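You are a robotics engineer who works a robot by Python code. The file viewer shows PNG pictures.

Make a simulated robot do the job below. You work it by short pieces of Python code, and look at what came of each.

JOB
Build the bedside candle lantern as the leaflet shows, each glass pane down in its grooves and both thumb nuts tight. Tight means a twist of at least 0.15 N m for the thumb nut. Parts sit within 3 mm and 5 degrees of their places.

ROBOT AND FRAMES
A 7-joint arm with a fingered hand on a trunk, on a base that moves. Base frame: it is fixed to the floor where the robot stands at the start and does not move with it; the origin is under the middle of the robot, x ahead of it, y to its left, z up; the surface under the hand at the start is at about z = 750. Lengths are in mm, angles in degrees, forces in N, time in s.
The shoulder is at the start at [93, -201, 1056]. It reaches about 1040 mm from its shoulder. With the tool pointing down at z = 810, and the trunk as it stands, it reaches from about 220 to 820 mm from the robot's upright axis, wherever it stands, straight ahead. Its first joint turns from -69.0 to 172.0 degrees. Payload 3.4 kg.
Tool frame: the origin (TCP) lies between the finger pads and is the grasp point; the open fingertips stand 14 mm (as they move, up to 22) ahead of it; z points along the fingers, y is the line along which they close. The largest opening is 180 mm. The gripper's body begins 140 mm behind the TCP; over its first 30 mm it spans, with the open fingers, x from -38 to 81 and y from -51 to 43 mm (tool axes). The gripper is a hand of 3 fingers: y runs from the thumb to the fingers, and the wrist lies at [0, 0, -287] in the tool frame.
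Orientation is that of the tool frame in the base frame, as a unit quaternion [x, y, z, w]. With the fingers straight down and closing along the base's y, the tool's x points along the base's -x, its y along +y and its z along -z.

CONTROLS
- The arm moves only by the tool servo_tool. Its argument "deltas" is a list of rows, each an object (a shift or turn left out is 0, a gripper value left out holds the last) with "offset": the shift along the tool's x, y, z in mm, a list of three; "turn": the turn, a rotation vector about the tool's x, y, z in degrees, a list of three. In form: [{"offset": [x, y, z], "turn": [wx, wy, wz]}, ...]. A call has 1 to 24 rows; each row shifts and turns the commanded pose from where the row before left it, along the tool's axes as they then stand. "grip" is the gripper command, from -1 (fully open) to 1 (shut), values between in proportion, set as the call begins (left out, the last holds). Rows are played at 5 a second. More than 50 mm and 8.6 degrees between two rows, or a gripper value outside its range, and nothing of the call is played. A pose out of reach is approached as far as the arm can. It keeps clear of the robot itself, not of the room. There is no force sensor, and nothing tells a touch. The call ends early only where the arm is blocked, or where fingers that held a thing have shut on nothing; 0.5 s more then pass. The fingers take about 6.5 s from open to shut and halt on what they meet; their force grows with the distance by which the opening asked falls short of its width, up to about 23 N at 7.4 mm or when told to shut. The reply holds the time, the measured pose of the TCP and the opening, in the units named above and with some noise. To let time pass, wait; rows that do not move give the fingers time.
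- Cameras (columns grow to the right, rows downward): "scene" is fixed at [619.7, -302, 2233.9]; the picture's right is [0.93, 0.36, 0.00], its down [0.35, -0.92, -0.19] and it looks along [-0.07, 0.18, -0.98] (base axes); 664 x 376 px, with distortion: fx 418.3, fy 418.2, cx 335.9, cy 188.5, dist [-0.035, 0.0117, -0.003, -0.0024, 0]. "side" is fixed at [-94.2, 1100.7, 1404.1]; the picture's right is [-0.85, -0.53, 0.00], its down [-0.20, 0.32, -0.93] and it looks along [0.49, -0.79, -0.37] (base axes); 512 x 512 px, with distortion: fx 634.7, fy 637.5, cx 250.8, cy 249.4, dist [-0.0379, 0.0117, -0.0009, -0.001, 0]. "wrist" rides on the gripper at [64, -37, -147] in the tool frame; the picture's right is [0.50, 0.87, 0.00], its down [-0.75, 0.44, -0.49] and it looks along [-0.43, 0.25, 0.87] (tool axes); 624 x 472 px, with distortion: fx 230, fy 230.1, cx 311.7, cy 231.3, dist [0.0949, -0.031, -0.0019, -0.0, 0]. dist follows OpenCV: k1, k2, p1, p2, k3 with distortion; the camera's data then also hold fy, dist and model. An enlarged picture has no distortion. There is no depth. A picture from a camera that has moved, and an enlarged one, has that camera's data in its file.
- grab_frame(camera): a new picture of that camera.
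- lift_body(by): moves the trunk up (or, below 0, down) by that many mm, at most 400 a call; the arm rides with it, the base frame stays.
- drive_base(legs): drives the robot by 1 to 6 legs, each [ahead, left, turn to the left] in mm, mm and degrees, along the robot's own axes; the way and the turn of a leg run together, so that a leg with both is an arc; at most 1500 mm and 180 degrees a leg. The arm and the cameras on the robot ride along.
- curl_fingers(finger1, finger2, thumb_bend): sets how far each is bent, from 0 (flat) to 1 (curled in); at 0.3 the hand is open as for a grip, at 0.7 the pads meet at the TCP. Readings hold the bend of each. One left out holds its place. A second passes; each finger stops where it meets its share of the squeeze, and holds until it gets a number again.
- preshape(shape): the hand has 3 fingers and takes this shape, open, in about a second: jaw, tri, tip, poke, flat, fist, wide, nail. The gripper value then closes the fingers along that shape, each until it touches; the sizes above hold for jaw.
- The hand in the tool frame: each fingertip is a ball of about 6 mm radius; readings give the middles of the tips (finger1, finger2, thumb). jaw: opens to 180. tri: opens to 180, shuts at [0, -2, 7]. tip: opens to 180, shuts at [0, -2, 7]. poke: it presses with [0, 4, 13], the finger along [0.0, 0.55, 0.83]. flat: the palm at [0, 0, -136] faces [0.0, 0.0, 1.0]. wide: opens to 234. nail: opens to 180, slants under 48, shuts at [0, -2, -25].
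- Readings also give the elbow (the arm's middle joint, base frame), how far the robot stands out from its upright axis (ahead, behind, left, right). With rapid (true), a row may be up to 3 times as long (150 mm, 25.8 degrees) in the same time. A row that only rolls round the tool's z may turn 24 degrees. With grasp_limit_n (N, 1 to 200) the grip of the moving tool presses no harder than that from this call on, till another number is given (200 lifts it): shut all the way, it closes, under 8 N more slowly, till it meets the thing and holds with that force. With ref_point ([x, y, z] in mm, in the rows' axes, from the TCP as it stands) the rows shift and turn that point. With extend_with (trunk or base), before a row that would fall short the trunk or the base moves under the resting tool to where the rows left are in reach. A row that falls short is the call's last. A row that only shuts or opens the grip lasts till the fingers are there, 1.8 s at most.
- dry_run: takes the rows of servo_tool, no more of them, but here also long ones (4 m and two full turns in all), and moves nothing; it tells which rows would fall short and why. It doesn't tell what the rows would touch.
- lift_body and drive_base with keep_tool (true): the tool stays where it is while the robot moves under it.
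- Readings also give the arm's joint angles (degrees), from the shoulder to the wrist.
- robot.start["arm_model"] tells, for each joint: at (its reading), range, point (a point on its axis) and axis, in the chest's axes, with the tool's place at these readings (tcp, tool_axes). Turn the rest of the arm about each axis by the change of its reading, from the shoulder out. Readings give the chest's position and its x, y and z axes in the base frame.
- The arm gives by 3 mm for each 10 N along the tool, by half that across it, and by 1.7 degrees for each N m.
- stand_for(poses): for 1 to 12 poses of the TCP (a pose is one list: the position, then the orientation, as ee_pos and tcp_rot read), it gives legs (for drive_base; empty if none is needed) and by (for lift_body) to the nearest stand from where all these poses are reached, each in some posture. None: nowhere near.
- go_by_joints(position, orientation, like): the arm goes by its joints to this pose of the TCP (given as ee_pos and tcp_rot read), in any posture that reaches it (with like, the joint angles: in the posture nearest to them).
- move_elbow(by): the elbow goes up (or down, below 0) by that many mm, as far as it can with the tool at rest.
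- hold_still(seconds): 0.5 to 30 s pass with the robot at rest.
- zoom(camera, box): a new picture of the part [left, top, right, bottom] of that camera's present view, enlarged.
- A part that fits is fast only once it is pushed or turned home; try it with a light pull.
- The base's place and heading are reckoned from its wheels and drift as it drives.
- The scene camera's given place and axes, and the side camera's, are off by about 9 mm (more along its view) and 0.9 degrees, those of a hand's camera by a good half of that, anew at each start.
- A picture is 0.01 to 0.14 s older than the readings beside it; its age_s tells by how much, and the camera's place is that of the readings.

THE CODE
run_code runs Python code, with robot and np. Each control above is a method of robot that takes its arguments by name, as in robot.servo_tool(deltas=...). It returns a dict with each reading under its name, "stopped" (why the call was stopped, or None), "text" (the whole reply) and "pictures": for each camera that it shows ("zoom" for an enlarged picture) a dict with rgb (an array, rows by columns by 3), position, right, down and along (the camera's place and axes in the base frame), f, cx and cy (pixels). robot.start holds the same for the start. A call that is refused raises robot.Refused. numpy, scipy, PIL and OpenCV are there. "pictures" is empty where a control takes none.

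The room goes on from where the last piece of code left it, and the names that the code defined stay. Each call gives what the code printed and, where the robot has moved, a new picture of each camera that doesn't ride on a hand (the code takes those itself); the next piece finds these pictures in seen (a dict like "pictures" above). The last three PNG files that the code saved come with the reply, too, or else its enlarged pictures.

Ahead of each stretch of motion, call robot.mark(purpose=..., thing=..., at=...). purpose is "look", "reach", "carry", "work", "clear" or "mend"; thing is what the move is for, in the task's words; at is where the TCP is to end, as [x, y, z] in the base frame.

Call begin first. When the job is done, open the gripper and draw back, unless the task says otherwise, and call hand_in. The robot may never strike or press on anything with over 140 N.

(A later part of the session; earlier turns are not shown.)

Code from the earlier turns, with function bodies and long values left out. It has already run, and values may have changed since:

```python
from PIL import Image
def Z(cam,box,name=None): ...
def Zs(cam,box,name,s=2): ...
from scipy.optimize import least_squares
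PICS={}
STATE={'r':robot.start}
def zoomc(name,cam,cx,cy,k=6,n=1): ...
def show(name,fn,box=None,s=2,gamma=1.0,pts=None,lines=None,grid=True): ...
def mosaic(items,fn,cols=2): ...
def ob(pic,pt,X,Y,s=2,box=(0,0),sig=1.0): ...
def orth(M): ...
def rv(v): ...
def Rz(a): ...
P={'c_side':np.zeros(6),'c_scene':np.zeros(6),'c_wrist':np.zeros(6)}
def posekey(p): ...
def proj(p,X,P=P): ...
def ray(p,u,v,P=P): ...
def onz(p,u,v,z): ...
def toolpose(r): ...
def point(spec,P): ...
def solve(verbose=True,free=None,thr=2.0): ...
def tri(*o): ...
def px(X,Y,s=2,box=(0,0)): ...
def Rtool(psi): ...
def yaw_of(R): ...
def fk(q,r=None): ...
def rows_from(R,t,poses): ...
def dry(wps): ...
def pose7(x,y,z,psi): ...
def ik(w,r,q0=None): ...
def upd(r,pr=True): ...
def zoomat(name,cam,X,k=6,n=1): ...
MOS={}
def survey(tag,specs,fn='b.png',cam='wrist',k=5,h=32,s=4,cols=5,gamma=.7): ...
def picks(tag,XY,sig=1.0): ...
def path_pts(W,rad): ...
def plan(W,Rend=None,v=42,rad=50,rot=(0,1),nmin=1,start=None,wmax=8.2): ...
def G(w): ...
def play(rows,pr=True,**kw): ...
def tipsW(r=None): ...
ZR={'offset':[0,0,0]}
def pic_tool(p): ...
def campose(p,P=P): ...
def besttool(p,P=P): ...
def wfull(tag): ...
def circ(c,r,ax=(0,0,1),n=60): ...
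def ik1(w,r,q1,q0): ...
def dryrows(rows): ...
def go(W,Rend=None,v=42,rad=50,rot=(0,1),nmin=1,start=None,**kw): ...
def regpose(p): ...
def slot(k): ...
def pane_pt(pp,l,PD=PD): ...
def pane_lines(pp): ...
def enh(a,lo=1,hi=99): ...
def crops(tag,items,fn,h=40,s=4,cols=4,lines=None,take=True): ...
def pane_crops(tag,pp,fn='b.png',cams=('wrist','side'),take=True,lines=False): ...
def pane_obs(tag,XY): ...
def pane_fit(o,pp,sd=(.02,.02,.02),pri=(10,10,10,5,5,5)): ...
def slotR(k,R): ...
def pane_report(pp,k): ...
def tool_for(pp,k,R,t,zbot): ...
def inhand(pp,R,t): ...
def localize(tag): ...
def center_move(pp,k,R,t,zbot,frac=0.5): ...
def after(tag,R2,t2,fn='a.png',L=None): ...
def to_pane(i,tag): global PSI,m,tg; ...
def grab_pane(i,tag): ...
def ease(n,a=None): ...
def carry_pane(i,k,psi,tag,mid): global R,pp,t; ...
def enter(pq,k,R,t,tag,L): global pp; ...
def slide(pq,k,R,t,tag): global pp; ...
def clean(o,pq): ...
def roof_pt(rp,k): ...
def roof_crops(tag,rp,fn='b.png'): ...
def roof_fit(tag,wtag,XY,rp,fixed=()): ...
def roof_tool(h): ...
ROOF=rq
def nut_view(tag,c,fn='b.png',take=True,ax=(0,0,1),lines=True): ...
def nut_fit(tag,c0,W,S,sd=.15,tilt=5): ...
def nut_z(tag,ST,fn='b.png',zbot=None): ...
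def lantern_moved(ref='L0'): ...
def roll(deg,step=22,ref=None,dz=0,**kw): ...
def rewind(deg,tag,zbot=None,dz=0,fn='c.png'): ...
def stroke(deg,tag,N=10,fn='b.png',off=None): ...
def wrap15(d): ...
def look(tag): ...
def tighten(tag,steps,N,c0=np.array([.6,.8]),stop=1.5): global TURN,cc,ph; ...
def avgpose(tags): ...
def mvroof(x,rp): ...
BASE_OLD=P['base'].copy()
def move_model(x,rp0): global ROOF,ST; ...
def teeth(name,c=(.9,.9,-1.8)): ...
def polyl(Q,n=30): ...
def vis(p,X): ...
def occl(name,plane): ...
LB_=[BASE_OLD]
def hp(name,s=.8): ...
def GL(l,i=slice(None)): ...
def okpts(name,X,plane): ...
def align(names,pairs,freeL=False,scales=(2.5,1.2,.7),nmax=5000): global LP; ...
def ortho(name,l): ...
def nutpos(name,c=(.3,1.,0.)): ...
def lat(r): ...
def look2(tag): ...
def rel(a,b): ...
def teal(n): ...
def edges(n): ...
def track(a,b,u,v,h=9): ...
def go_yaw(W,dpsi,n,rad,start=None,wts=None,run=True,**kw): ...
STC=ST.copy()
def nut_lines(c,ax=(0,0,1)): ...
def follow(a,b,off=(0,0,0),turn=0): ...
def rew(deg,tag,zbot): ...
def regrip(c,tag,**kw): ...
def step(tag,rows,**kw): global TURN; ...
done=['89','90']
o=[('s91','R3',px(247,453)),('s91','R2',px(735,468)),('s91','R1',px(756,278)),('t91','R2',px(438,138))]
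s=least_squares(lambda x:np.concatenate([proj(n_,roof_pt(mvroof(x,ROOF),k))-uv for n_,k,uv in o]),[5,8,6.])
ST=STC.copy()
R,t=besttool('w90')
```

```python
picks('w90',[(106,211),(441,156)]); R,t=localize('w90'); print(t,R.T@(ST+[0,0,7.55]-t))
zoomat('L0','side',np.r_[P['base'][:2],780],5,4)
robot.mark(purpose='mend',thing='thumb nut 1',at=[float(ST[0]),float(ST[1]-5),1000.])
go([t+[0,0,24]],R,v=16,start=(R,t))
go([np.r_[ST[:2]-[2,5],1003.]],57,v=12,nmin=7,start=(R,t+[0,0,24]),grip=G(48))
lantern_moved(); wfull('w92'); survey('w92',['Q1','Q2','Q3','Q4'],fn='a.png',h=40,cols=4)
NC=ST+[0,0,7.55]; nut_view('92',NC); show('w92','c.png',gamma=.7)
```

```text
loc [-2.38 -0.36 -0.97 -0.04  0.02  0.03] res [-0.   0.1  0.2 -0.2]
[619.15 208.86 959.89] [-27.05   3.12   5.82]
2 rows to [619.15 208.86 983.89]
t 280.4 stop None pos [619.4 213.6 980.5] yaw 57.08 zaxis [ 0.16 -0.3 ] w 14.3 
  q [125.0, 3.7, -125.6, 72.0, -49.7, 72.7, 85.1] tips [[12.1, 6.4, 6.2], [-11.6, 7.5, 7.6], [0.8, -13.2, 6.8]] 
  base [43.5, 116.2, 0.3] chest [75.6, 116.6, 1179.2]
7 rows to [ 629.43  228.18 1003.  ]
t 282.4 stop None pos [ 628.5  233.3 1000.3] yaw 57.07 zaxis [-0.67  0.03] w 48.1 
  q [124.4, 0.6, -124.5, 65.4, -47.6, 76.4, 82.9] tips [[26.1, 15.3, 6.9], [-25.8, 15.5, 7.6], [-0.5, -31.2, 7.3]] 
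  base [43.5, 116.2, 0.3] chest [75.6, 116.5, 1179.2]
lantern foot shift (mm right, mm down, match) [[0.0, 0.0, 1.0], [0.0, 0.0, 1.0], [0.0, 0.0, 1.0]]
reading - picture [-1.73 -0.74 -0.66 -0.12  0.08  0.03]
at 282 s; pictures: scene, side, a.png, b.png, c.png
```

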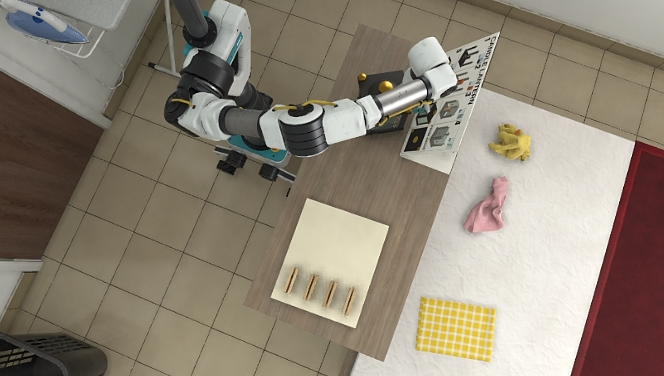

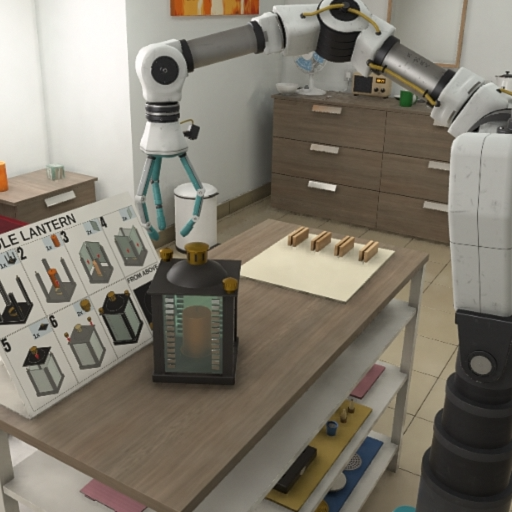

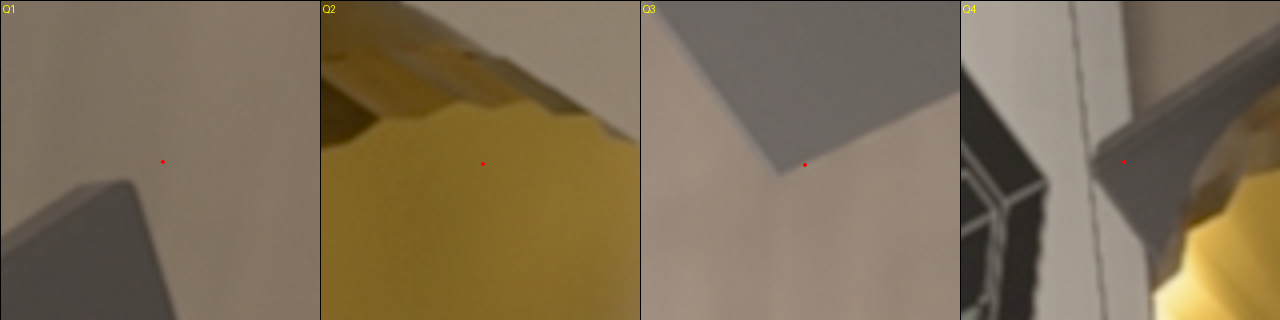

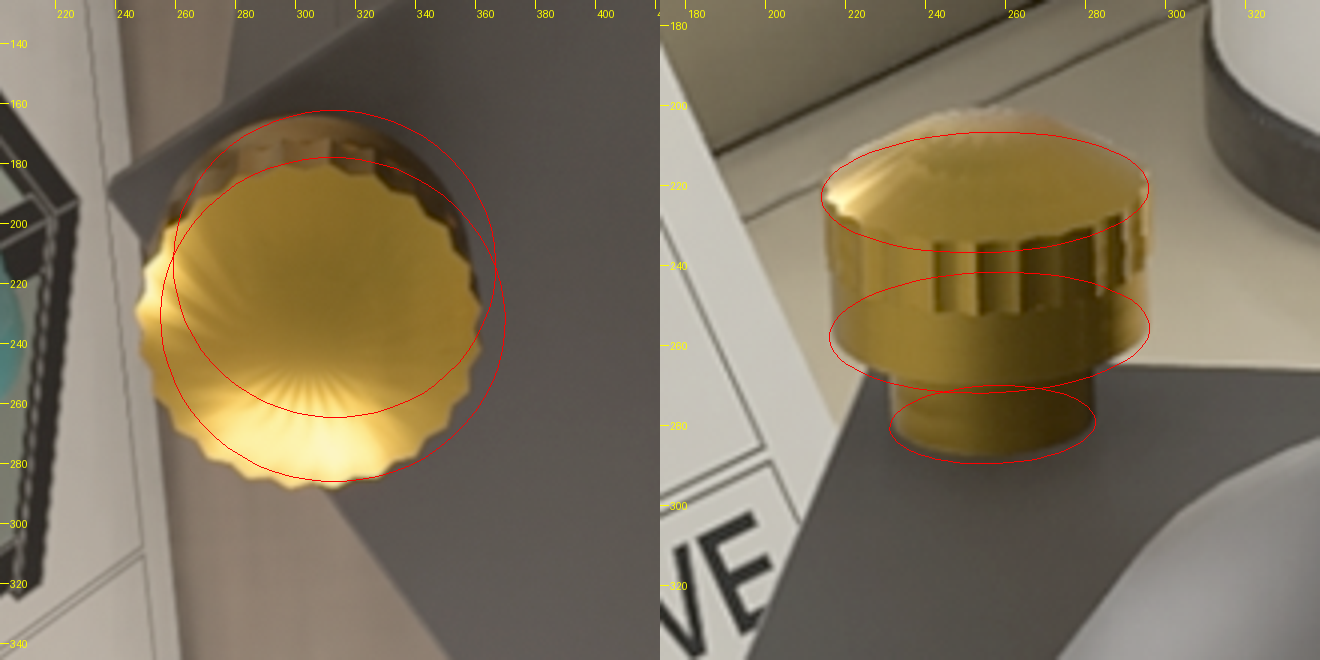

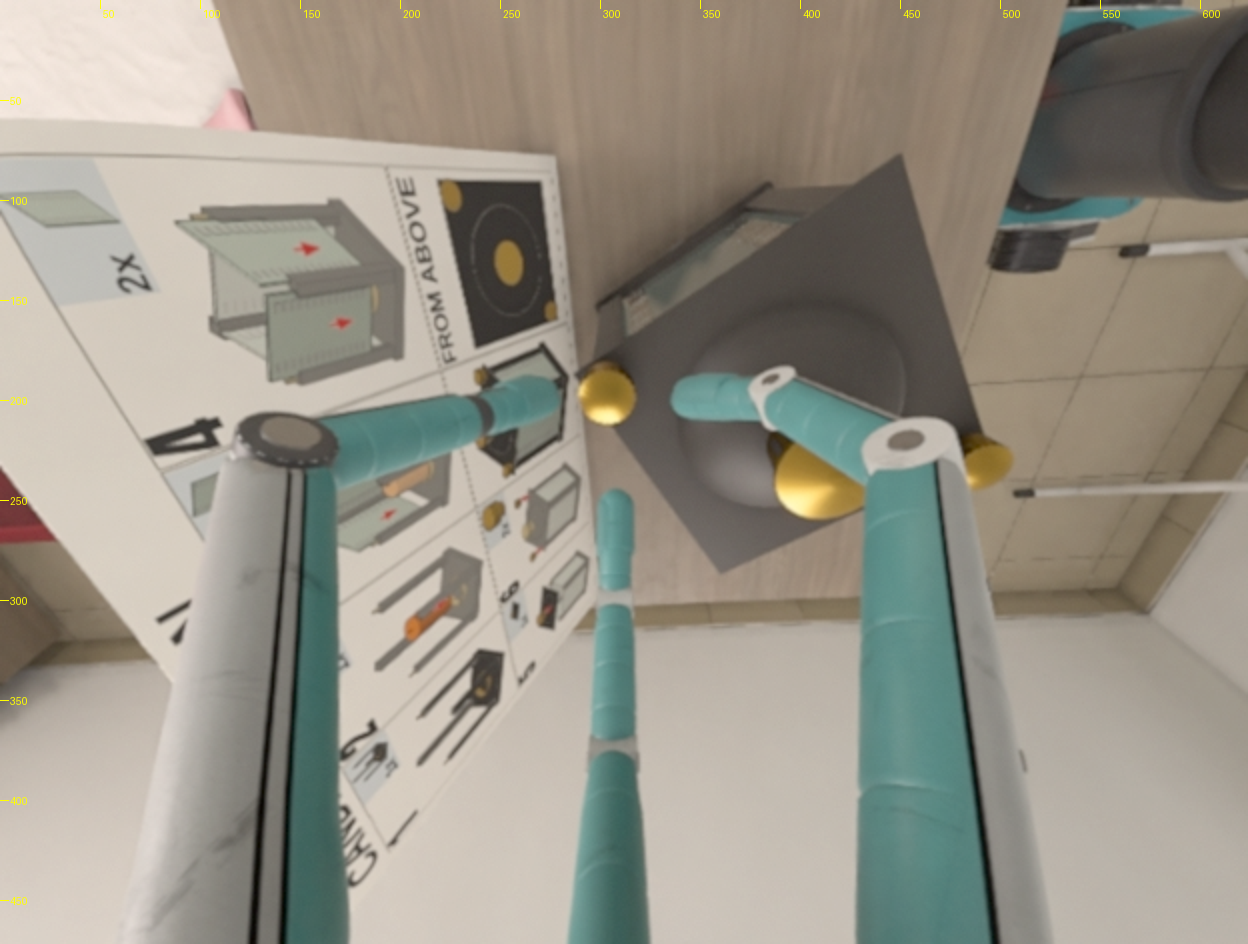

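```python
crops('q92',[('side',k,roof_pt(ROOF,k)) for k in('R1','R2','R3')]+[('scene','R2',roof_pt(ROOF,'R2'))],'a.png',h=30,s=5)
it=MOS['q92'][0]; o=[(it[i][0],it[i][1],px(X%300,Y,5,it[i][2][:2])) for i,(X,Y) in enumerate([(156,153),(452,150),(748,156),(1053,159)])]
s=least_squares(lambda x:np.concatenate([proj(n_,roof_pt(mvroof(x,ROOF),k))-uv for n_,k,uv in o]),[0,0,0.]); print(s.x,s.fun); move_model(s.x,ROOF); print(P['base'],ST)
picks('w92',[(131,181),(779,176),(1092,170)]); R,t=localize('w92'); NC=ST+[0,0,7.55]; c=R.T@(NC-t); q=teeth('wn92',c); print(t,yaw_of(R),c,q)
print('nut 1 angle on the lantern now %.2f, before 10.24'%((q[0]-yaw_of(R)+P['base'][2])%15))
mosaic([('sn58',dict(box=[174,174,339,339],s=4,gamma=.7,lines=[proj('sn58',l) for l in nut_lines(STC+[0,0,7.55])])),('sn92',dict(box=[174,174,339,339],s=4,gamma=.7,lines=[proj('sn92',l) for l in nut_lines(NC)]))],'b.png')
```

```text
[ 0.36 -0.25 -0.03] [-0.39  0.3   0.11  0.35  0.62 -0.53  0.71 -0.28]
[544.12 255.83  30.33] [631.77 232.88 946.57]
loc [-1.97 -0.96 -0.66 -0.07  0.03  0.1 ] res [-0.1 -0.3 -0.2 -0.1  0.4  0.3]
[ 628.27  233.08 1000.3 ] 57.13893979643213 [-1.95 -3.5  46.14] (np.float64(7.023928020628343), np.float64(0.19548128789629018), array([-2.13, -3.85]), np.float64(12.584917048756076))
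nut 1 angle on the lantern now 10.21, before 10.24
at 282 s; pictures: a.png, b.png
```

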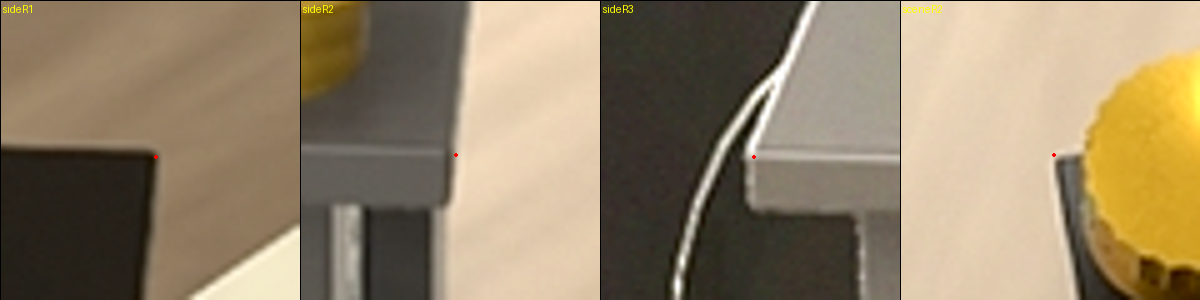

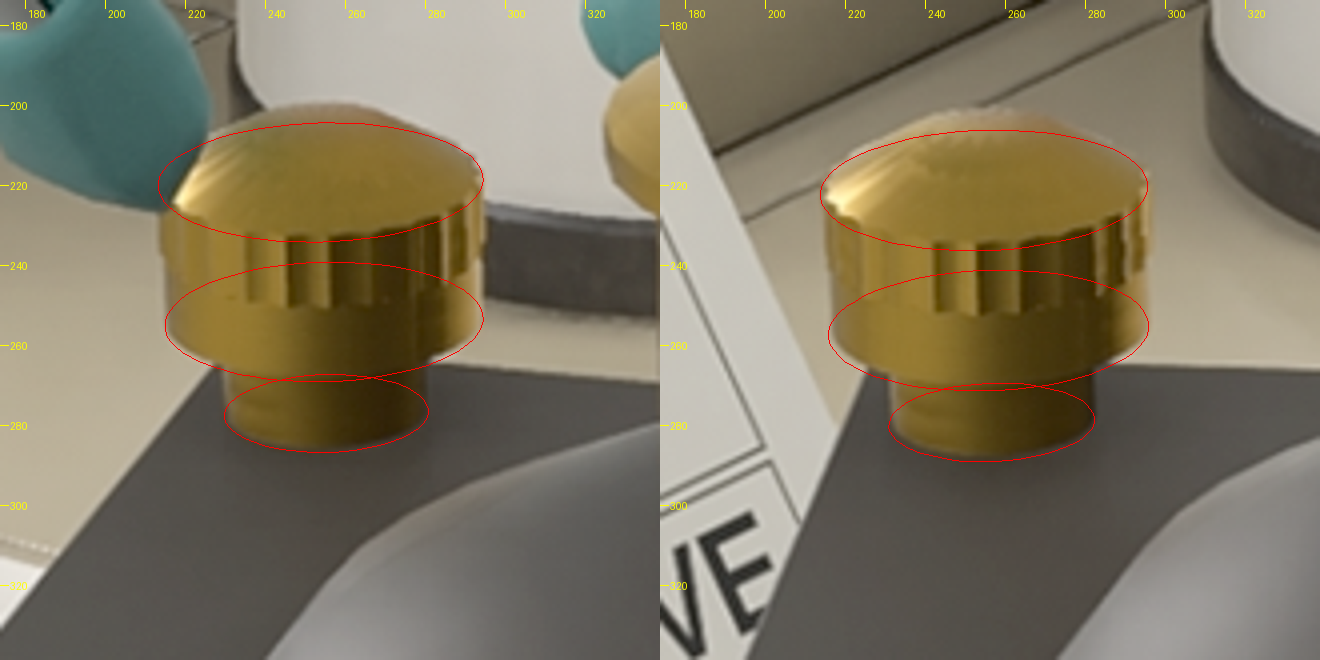

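```python
robot.mark(purpose='clear',thing='lantern',at=[540.,-40.,1080.])
go([t+[-3,-15,75],[540,-40,1080]],57,v=40,rad=60,start=(R,t),grip=-1)
if STATE['r']['grip_width']<170: play([ZR],grip=-1)
b=P['base']
zoomat('s93','side',np.r_[b[:2],872],2.9,4); zoomat('t93','scene',np.r_[b[:2],860],4.6,4); wfull('w93')
print(P['wick'],BASE_OLD)
wk=np.r_[b[:2],P['wick'][2]]
show('s93','a.png',gamma=.65,pts=[proj('s93',wk)]); show('t93','b.png',gamma=.65); show('w93','c.png',gamma=.7)
```

```text
12 rows to [ 540  -40 1080]
t 285.2 stop None pos [ 541.1  -41.2 1078.7] yaw 57.13 zaxis [ 0.31 -0.09] w 180.0 
  q [140.7, 41.3, -124.7, 99.3, -58.4, 84.5, 78.9] tips [[82.5, 48.1, 6.9], [-84.3, 48.2, 7.9], [-0.2, -96.7, 8.4]] 
  base [43.5, 116.2, 0.3] chest [74.8, 113.1, 1179.8]
reading - picture [-0.48 -2.37 -0.73 -0.02  0.04  0.04]
[741.14 -45.41 849.21] [528.   241.05  14.37]
at 285 s; pictures: scene, side, a.png, b.png, c.png
```

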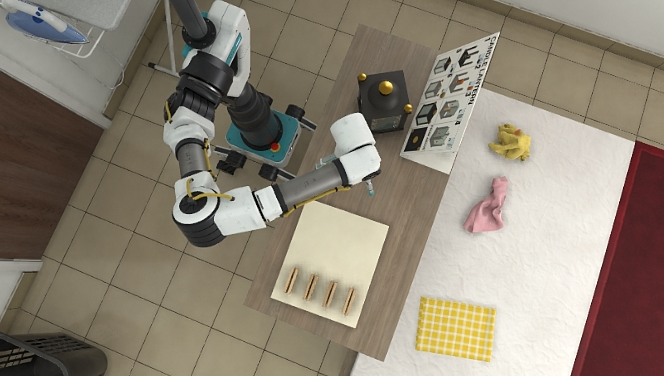

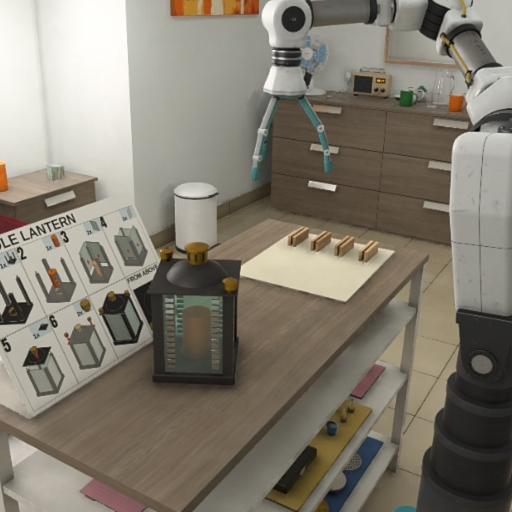

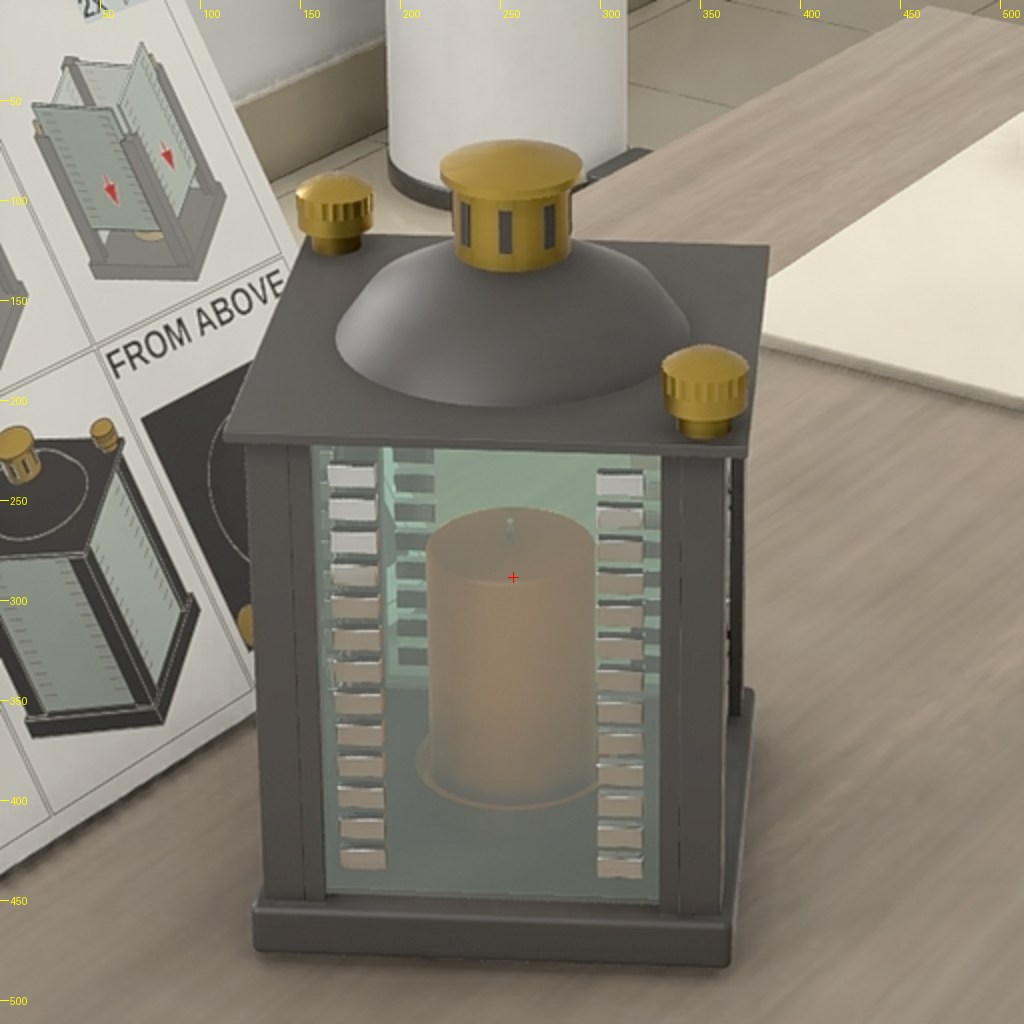

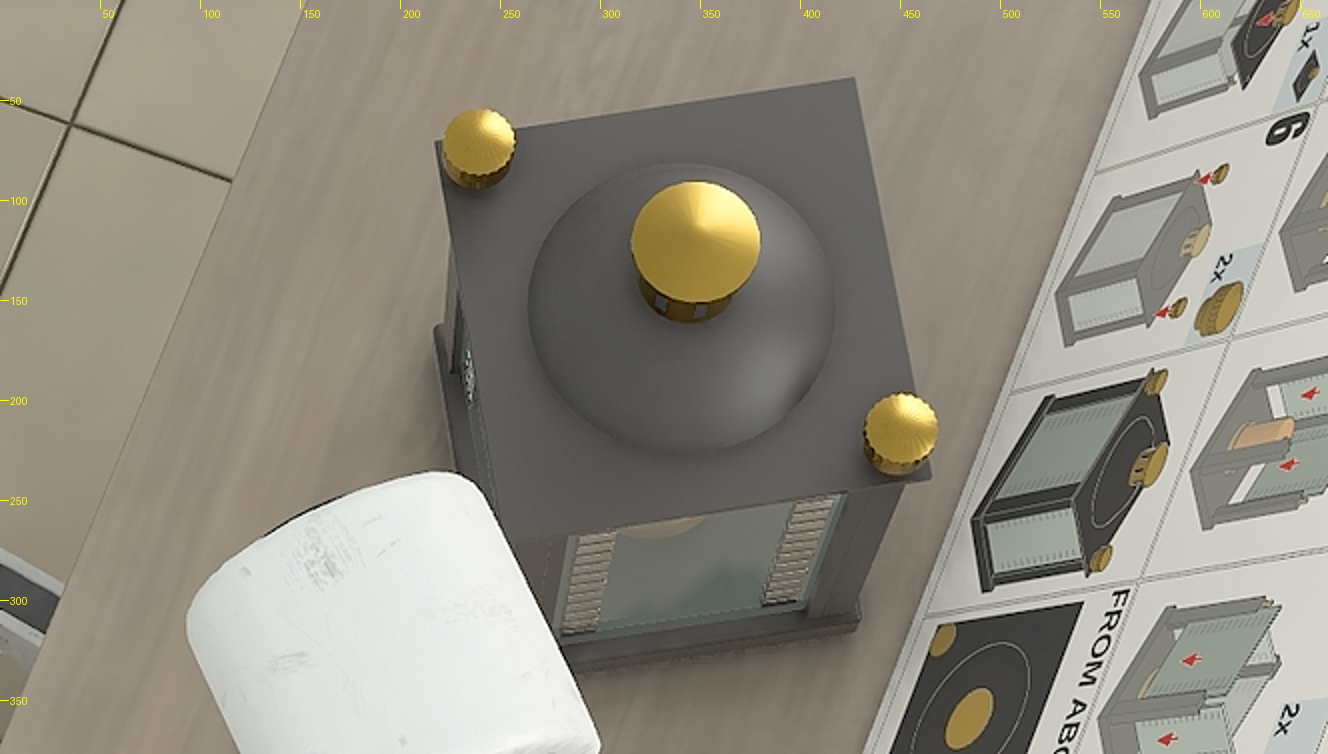

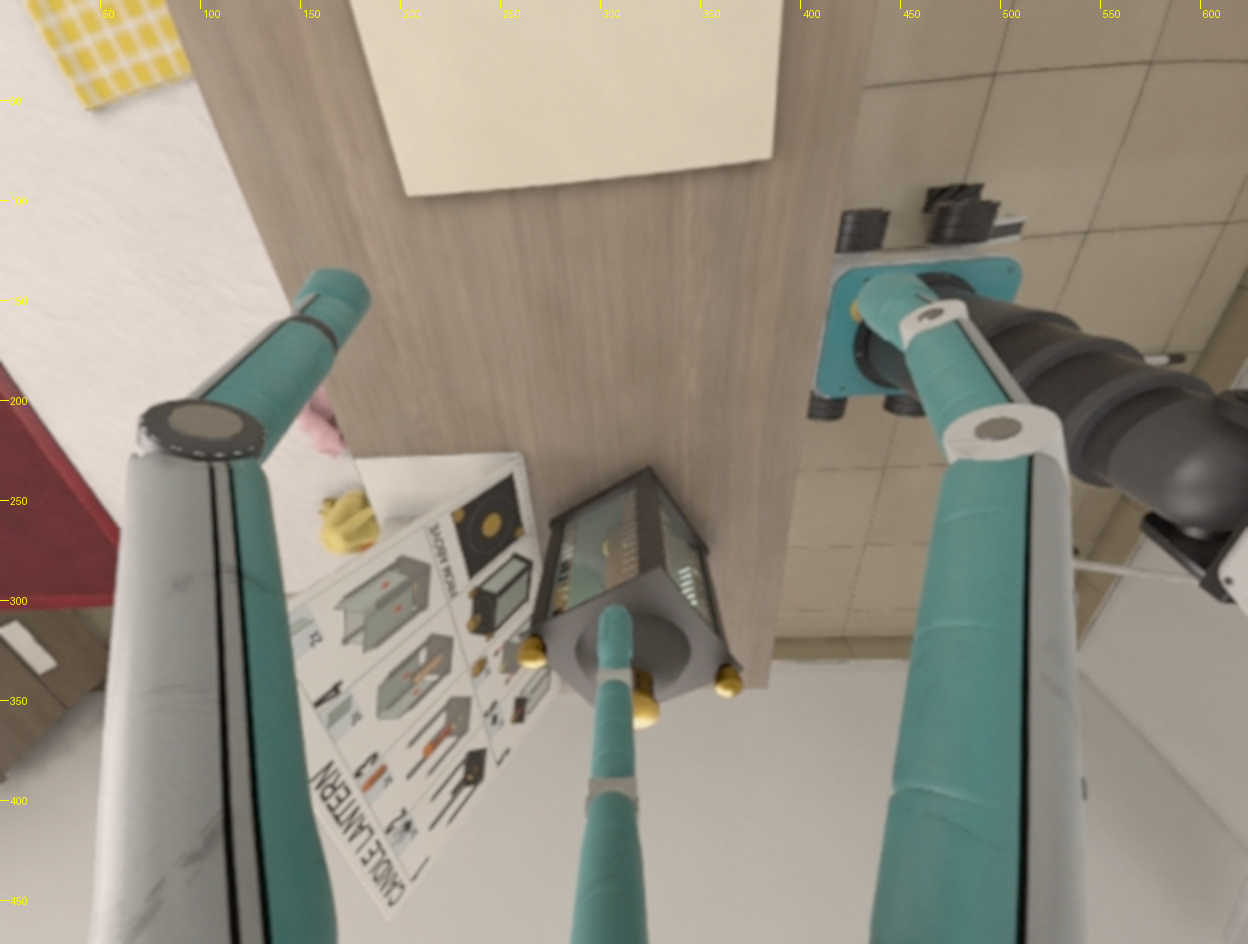

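```python
zoomat('s94','side',np.r_[b[:2],812],6,6); zoomat('t94','scene',np.r_[b[:2]+[20,-40],790],6,6); zoomat('w94','wrist',np.r_[b[:2],840],4,6)
names=list(PICS); old=[]
for n_ in names[:names.index('s56')]:
    p=PICS[n_]
    if p['cam']=='side' and p['f']>1500:
        u,v=proj(n_,np.r_[BASE_OLD[:2],866]); u2,v2=proj(n_,np.r_[BASE_OLD[:2],762])
        if 100<u<412 and 15<v and v2<480: old.append((n_,round(p['f']),p['state']['time']))
print(old)
def cl(bb): return [circ(np.r_[bb[:2],z],r_) for z,r_ in((860,27.5),(770,27.5))]+[np.array([np.r_[bb[:2],855],np.r_[bb[:2],875]])]
n0=old[-1][0]; sc_=PICS['s94']['f']/PICS[n0]['f']; u,v=proj(n0,np.r_[BASE_OLD[:2],812]); h=256/sc_
mosaic([(n0,dict(box=[u-h,v-h,u+h,v+h],s=1.6*sc_,gamma=.65,lines=[proj(n0,l) for l in cl(BASE_OLD)])),('s94',dict(s=1.6,gamma=.65,lines=[proj('s94',l) for l in cl(b)]))],'a.png')
mosaic([('t94',dict(s=1.3,gamma=.6)),('w94',dict(s=1.3,gamma=.6))],'b.png')
```

```text
[('sB', 2243, 0.0), ('s5f', 3814, 15.3), ('s6f', 3814, 16.3), ('s7f', 2221, 17.5), ('s14', 2284, 45.8), ('s19', 2284, 65.7), ('s24', 2284, 87.3), ('s29', 2284, 108.1), ('L0', 3177, 279.4), ('Lx', 3177, 282.4)]
at 285 s; pictures: a.png, b.png
```

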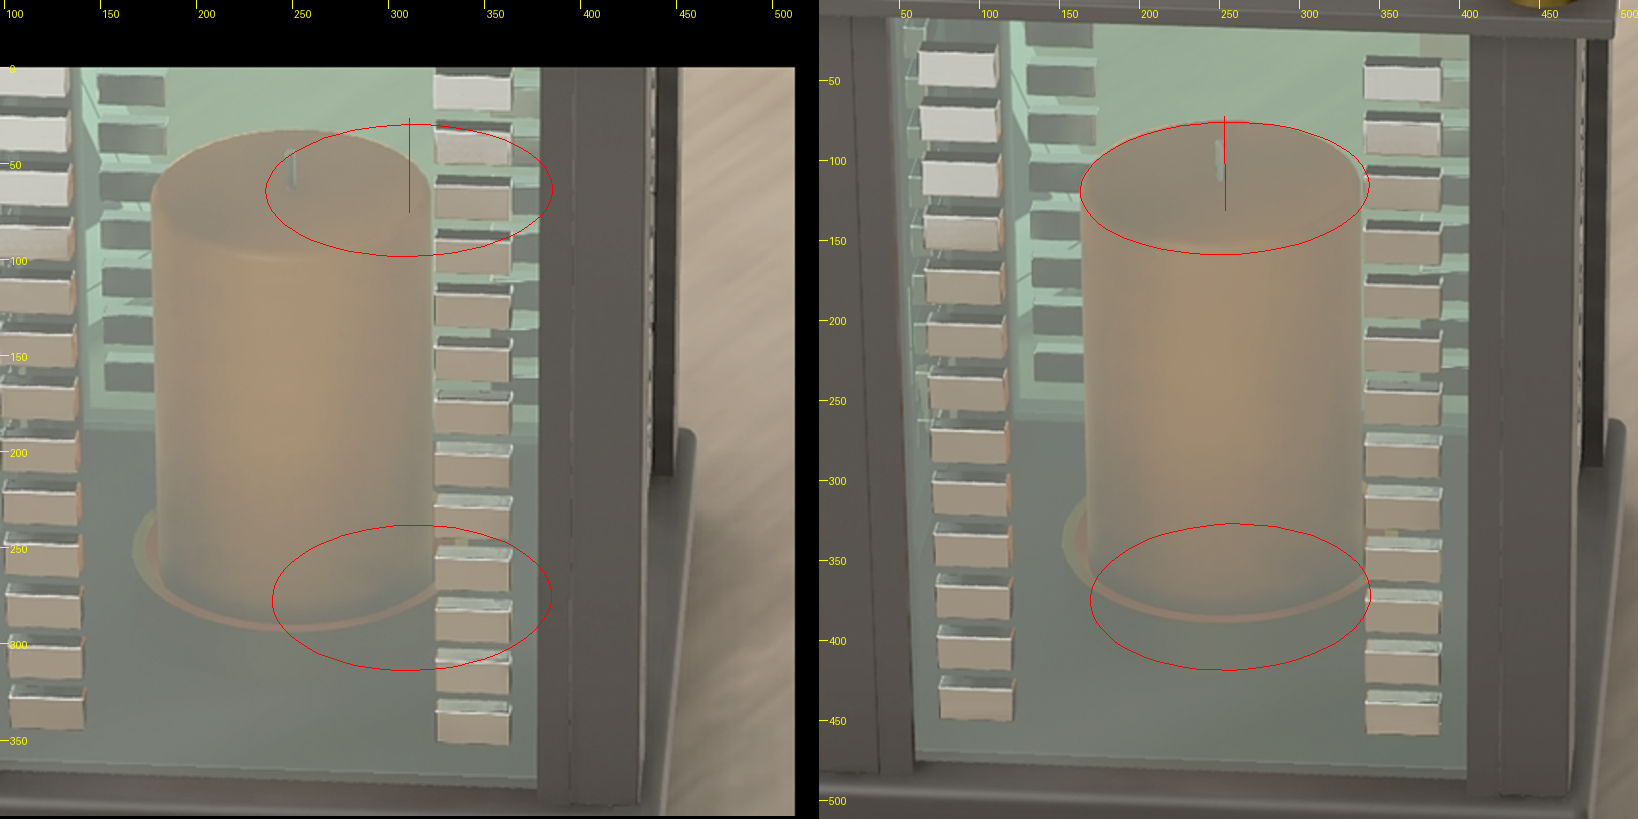

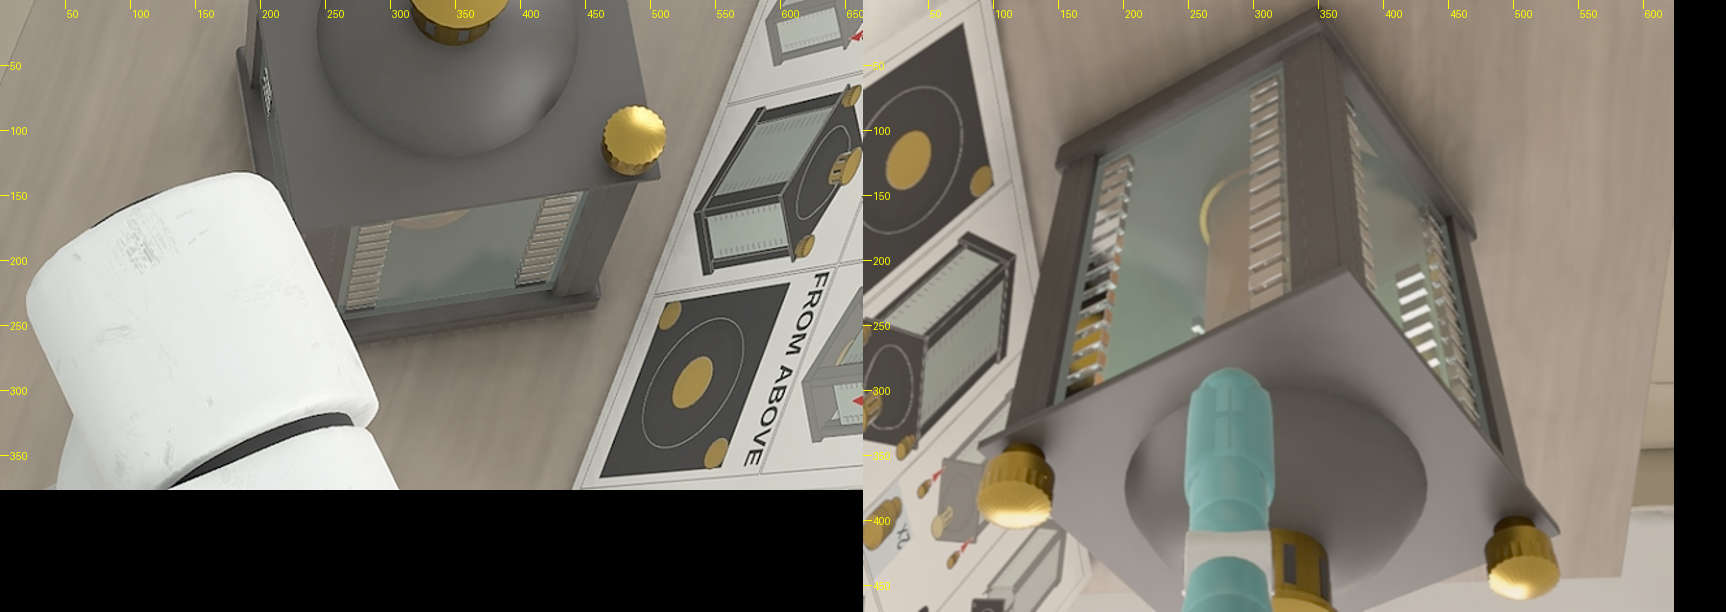

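```python
n0='s29'; sc_=PICS['s94']['f']/PICS[n0]['f']; u,v=proj(n0,np.r_[BASE_OLD[:2],812]); h=256/sc_
def cl(bb): return [circ(np.r_[bb[:2],z],r_) for z,r_ in((861,26.8),(781,32.5))]+[np.array([np.r_[bb[:2],861],np.r_[bb[:2],870]])]
mosaic([(n0,dict(box=[u-h,v-h,u+h,v+h],s=1.6*sc_,gamma=.65,lines=[proj(n0,l) for l in cl(BASE_OLD)])),('s94',dict(s=1.6,gamma=.65,lines=[proj('s94',l) for l in cl(b)]))],'a.png')
NA=point(('post','A',0,0,'tip'),P)+[-.3,-.15,7.55]; zoomat('sA','side',NA-[0,0,12],6,4); zoomat('sC','side',NC-[0,0,12],6,4)
mosaic([(n_,dict(box=[156,166,356,346],s=3.5,gamma=.65,lines=[proj(n_,l) for l in nut_lines(X)])) for n_,X in(('sC',NC),('sA',NA))],'b.png')
a0=robot.start['pictures']['scene']['rgb']; a1=seen['scene']['rgb']; Image.fromarray(np.hstack([a0,a1])).save('c.png')
```

```text
at 285 s; pictures: a.png, b.png, c.png
```

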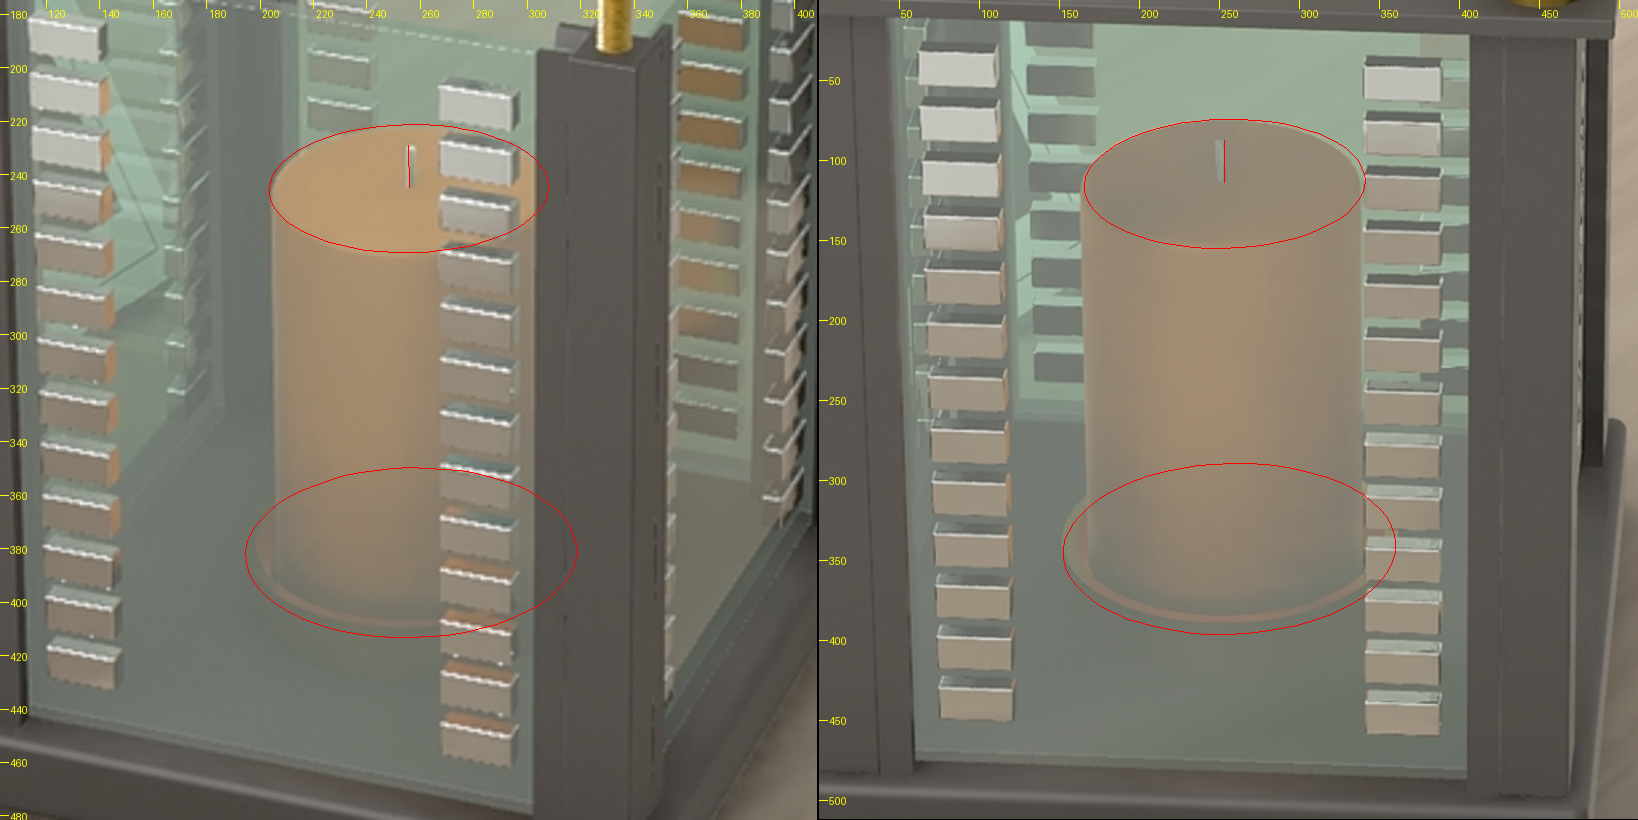

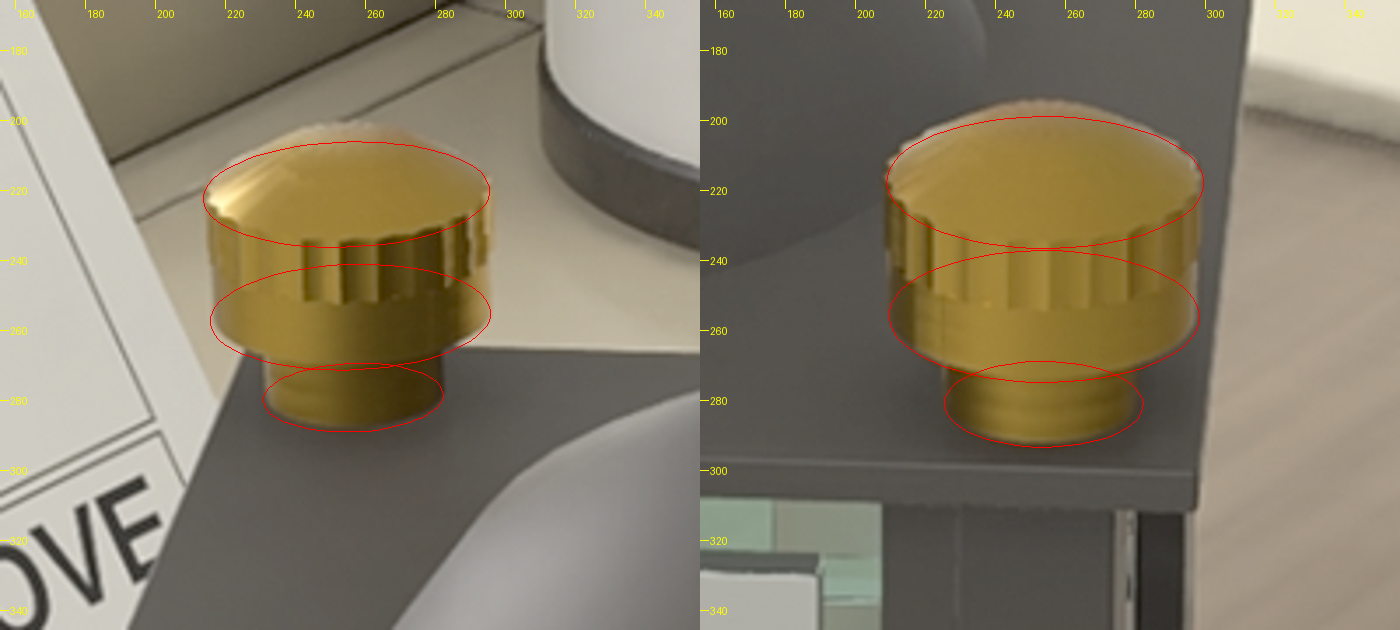

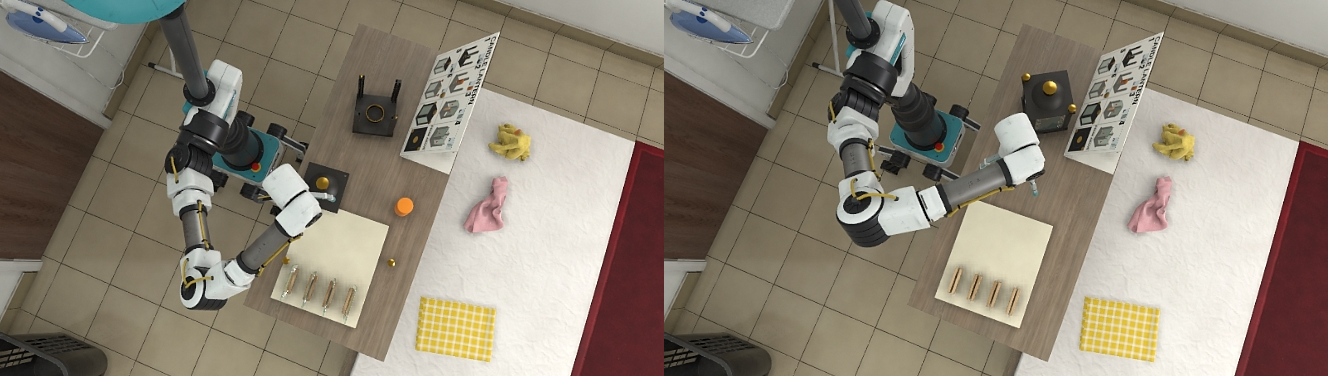

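Request:
hand_in()

```text
Handed in.
```

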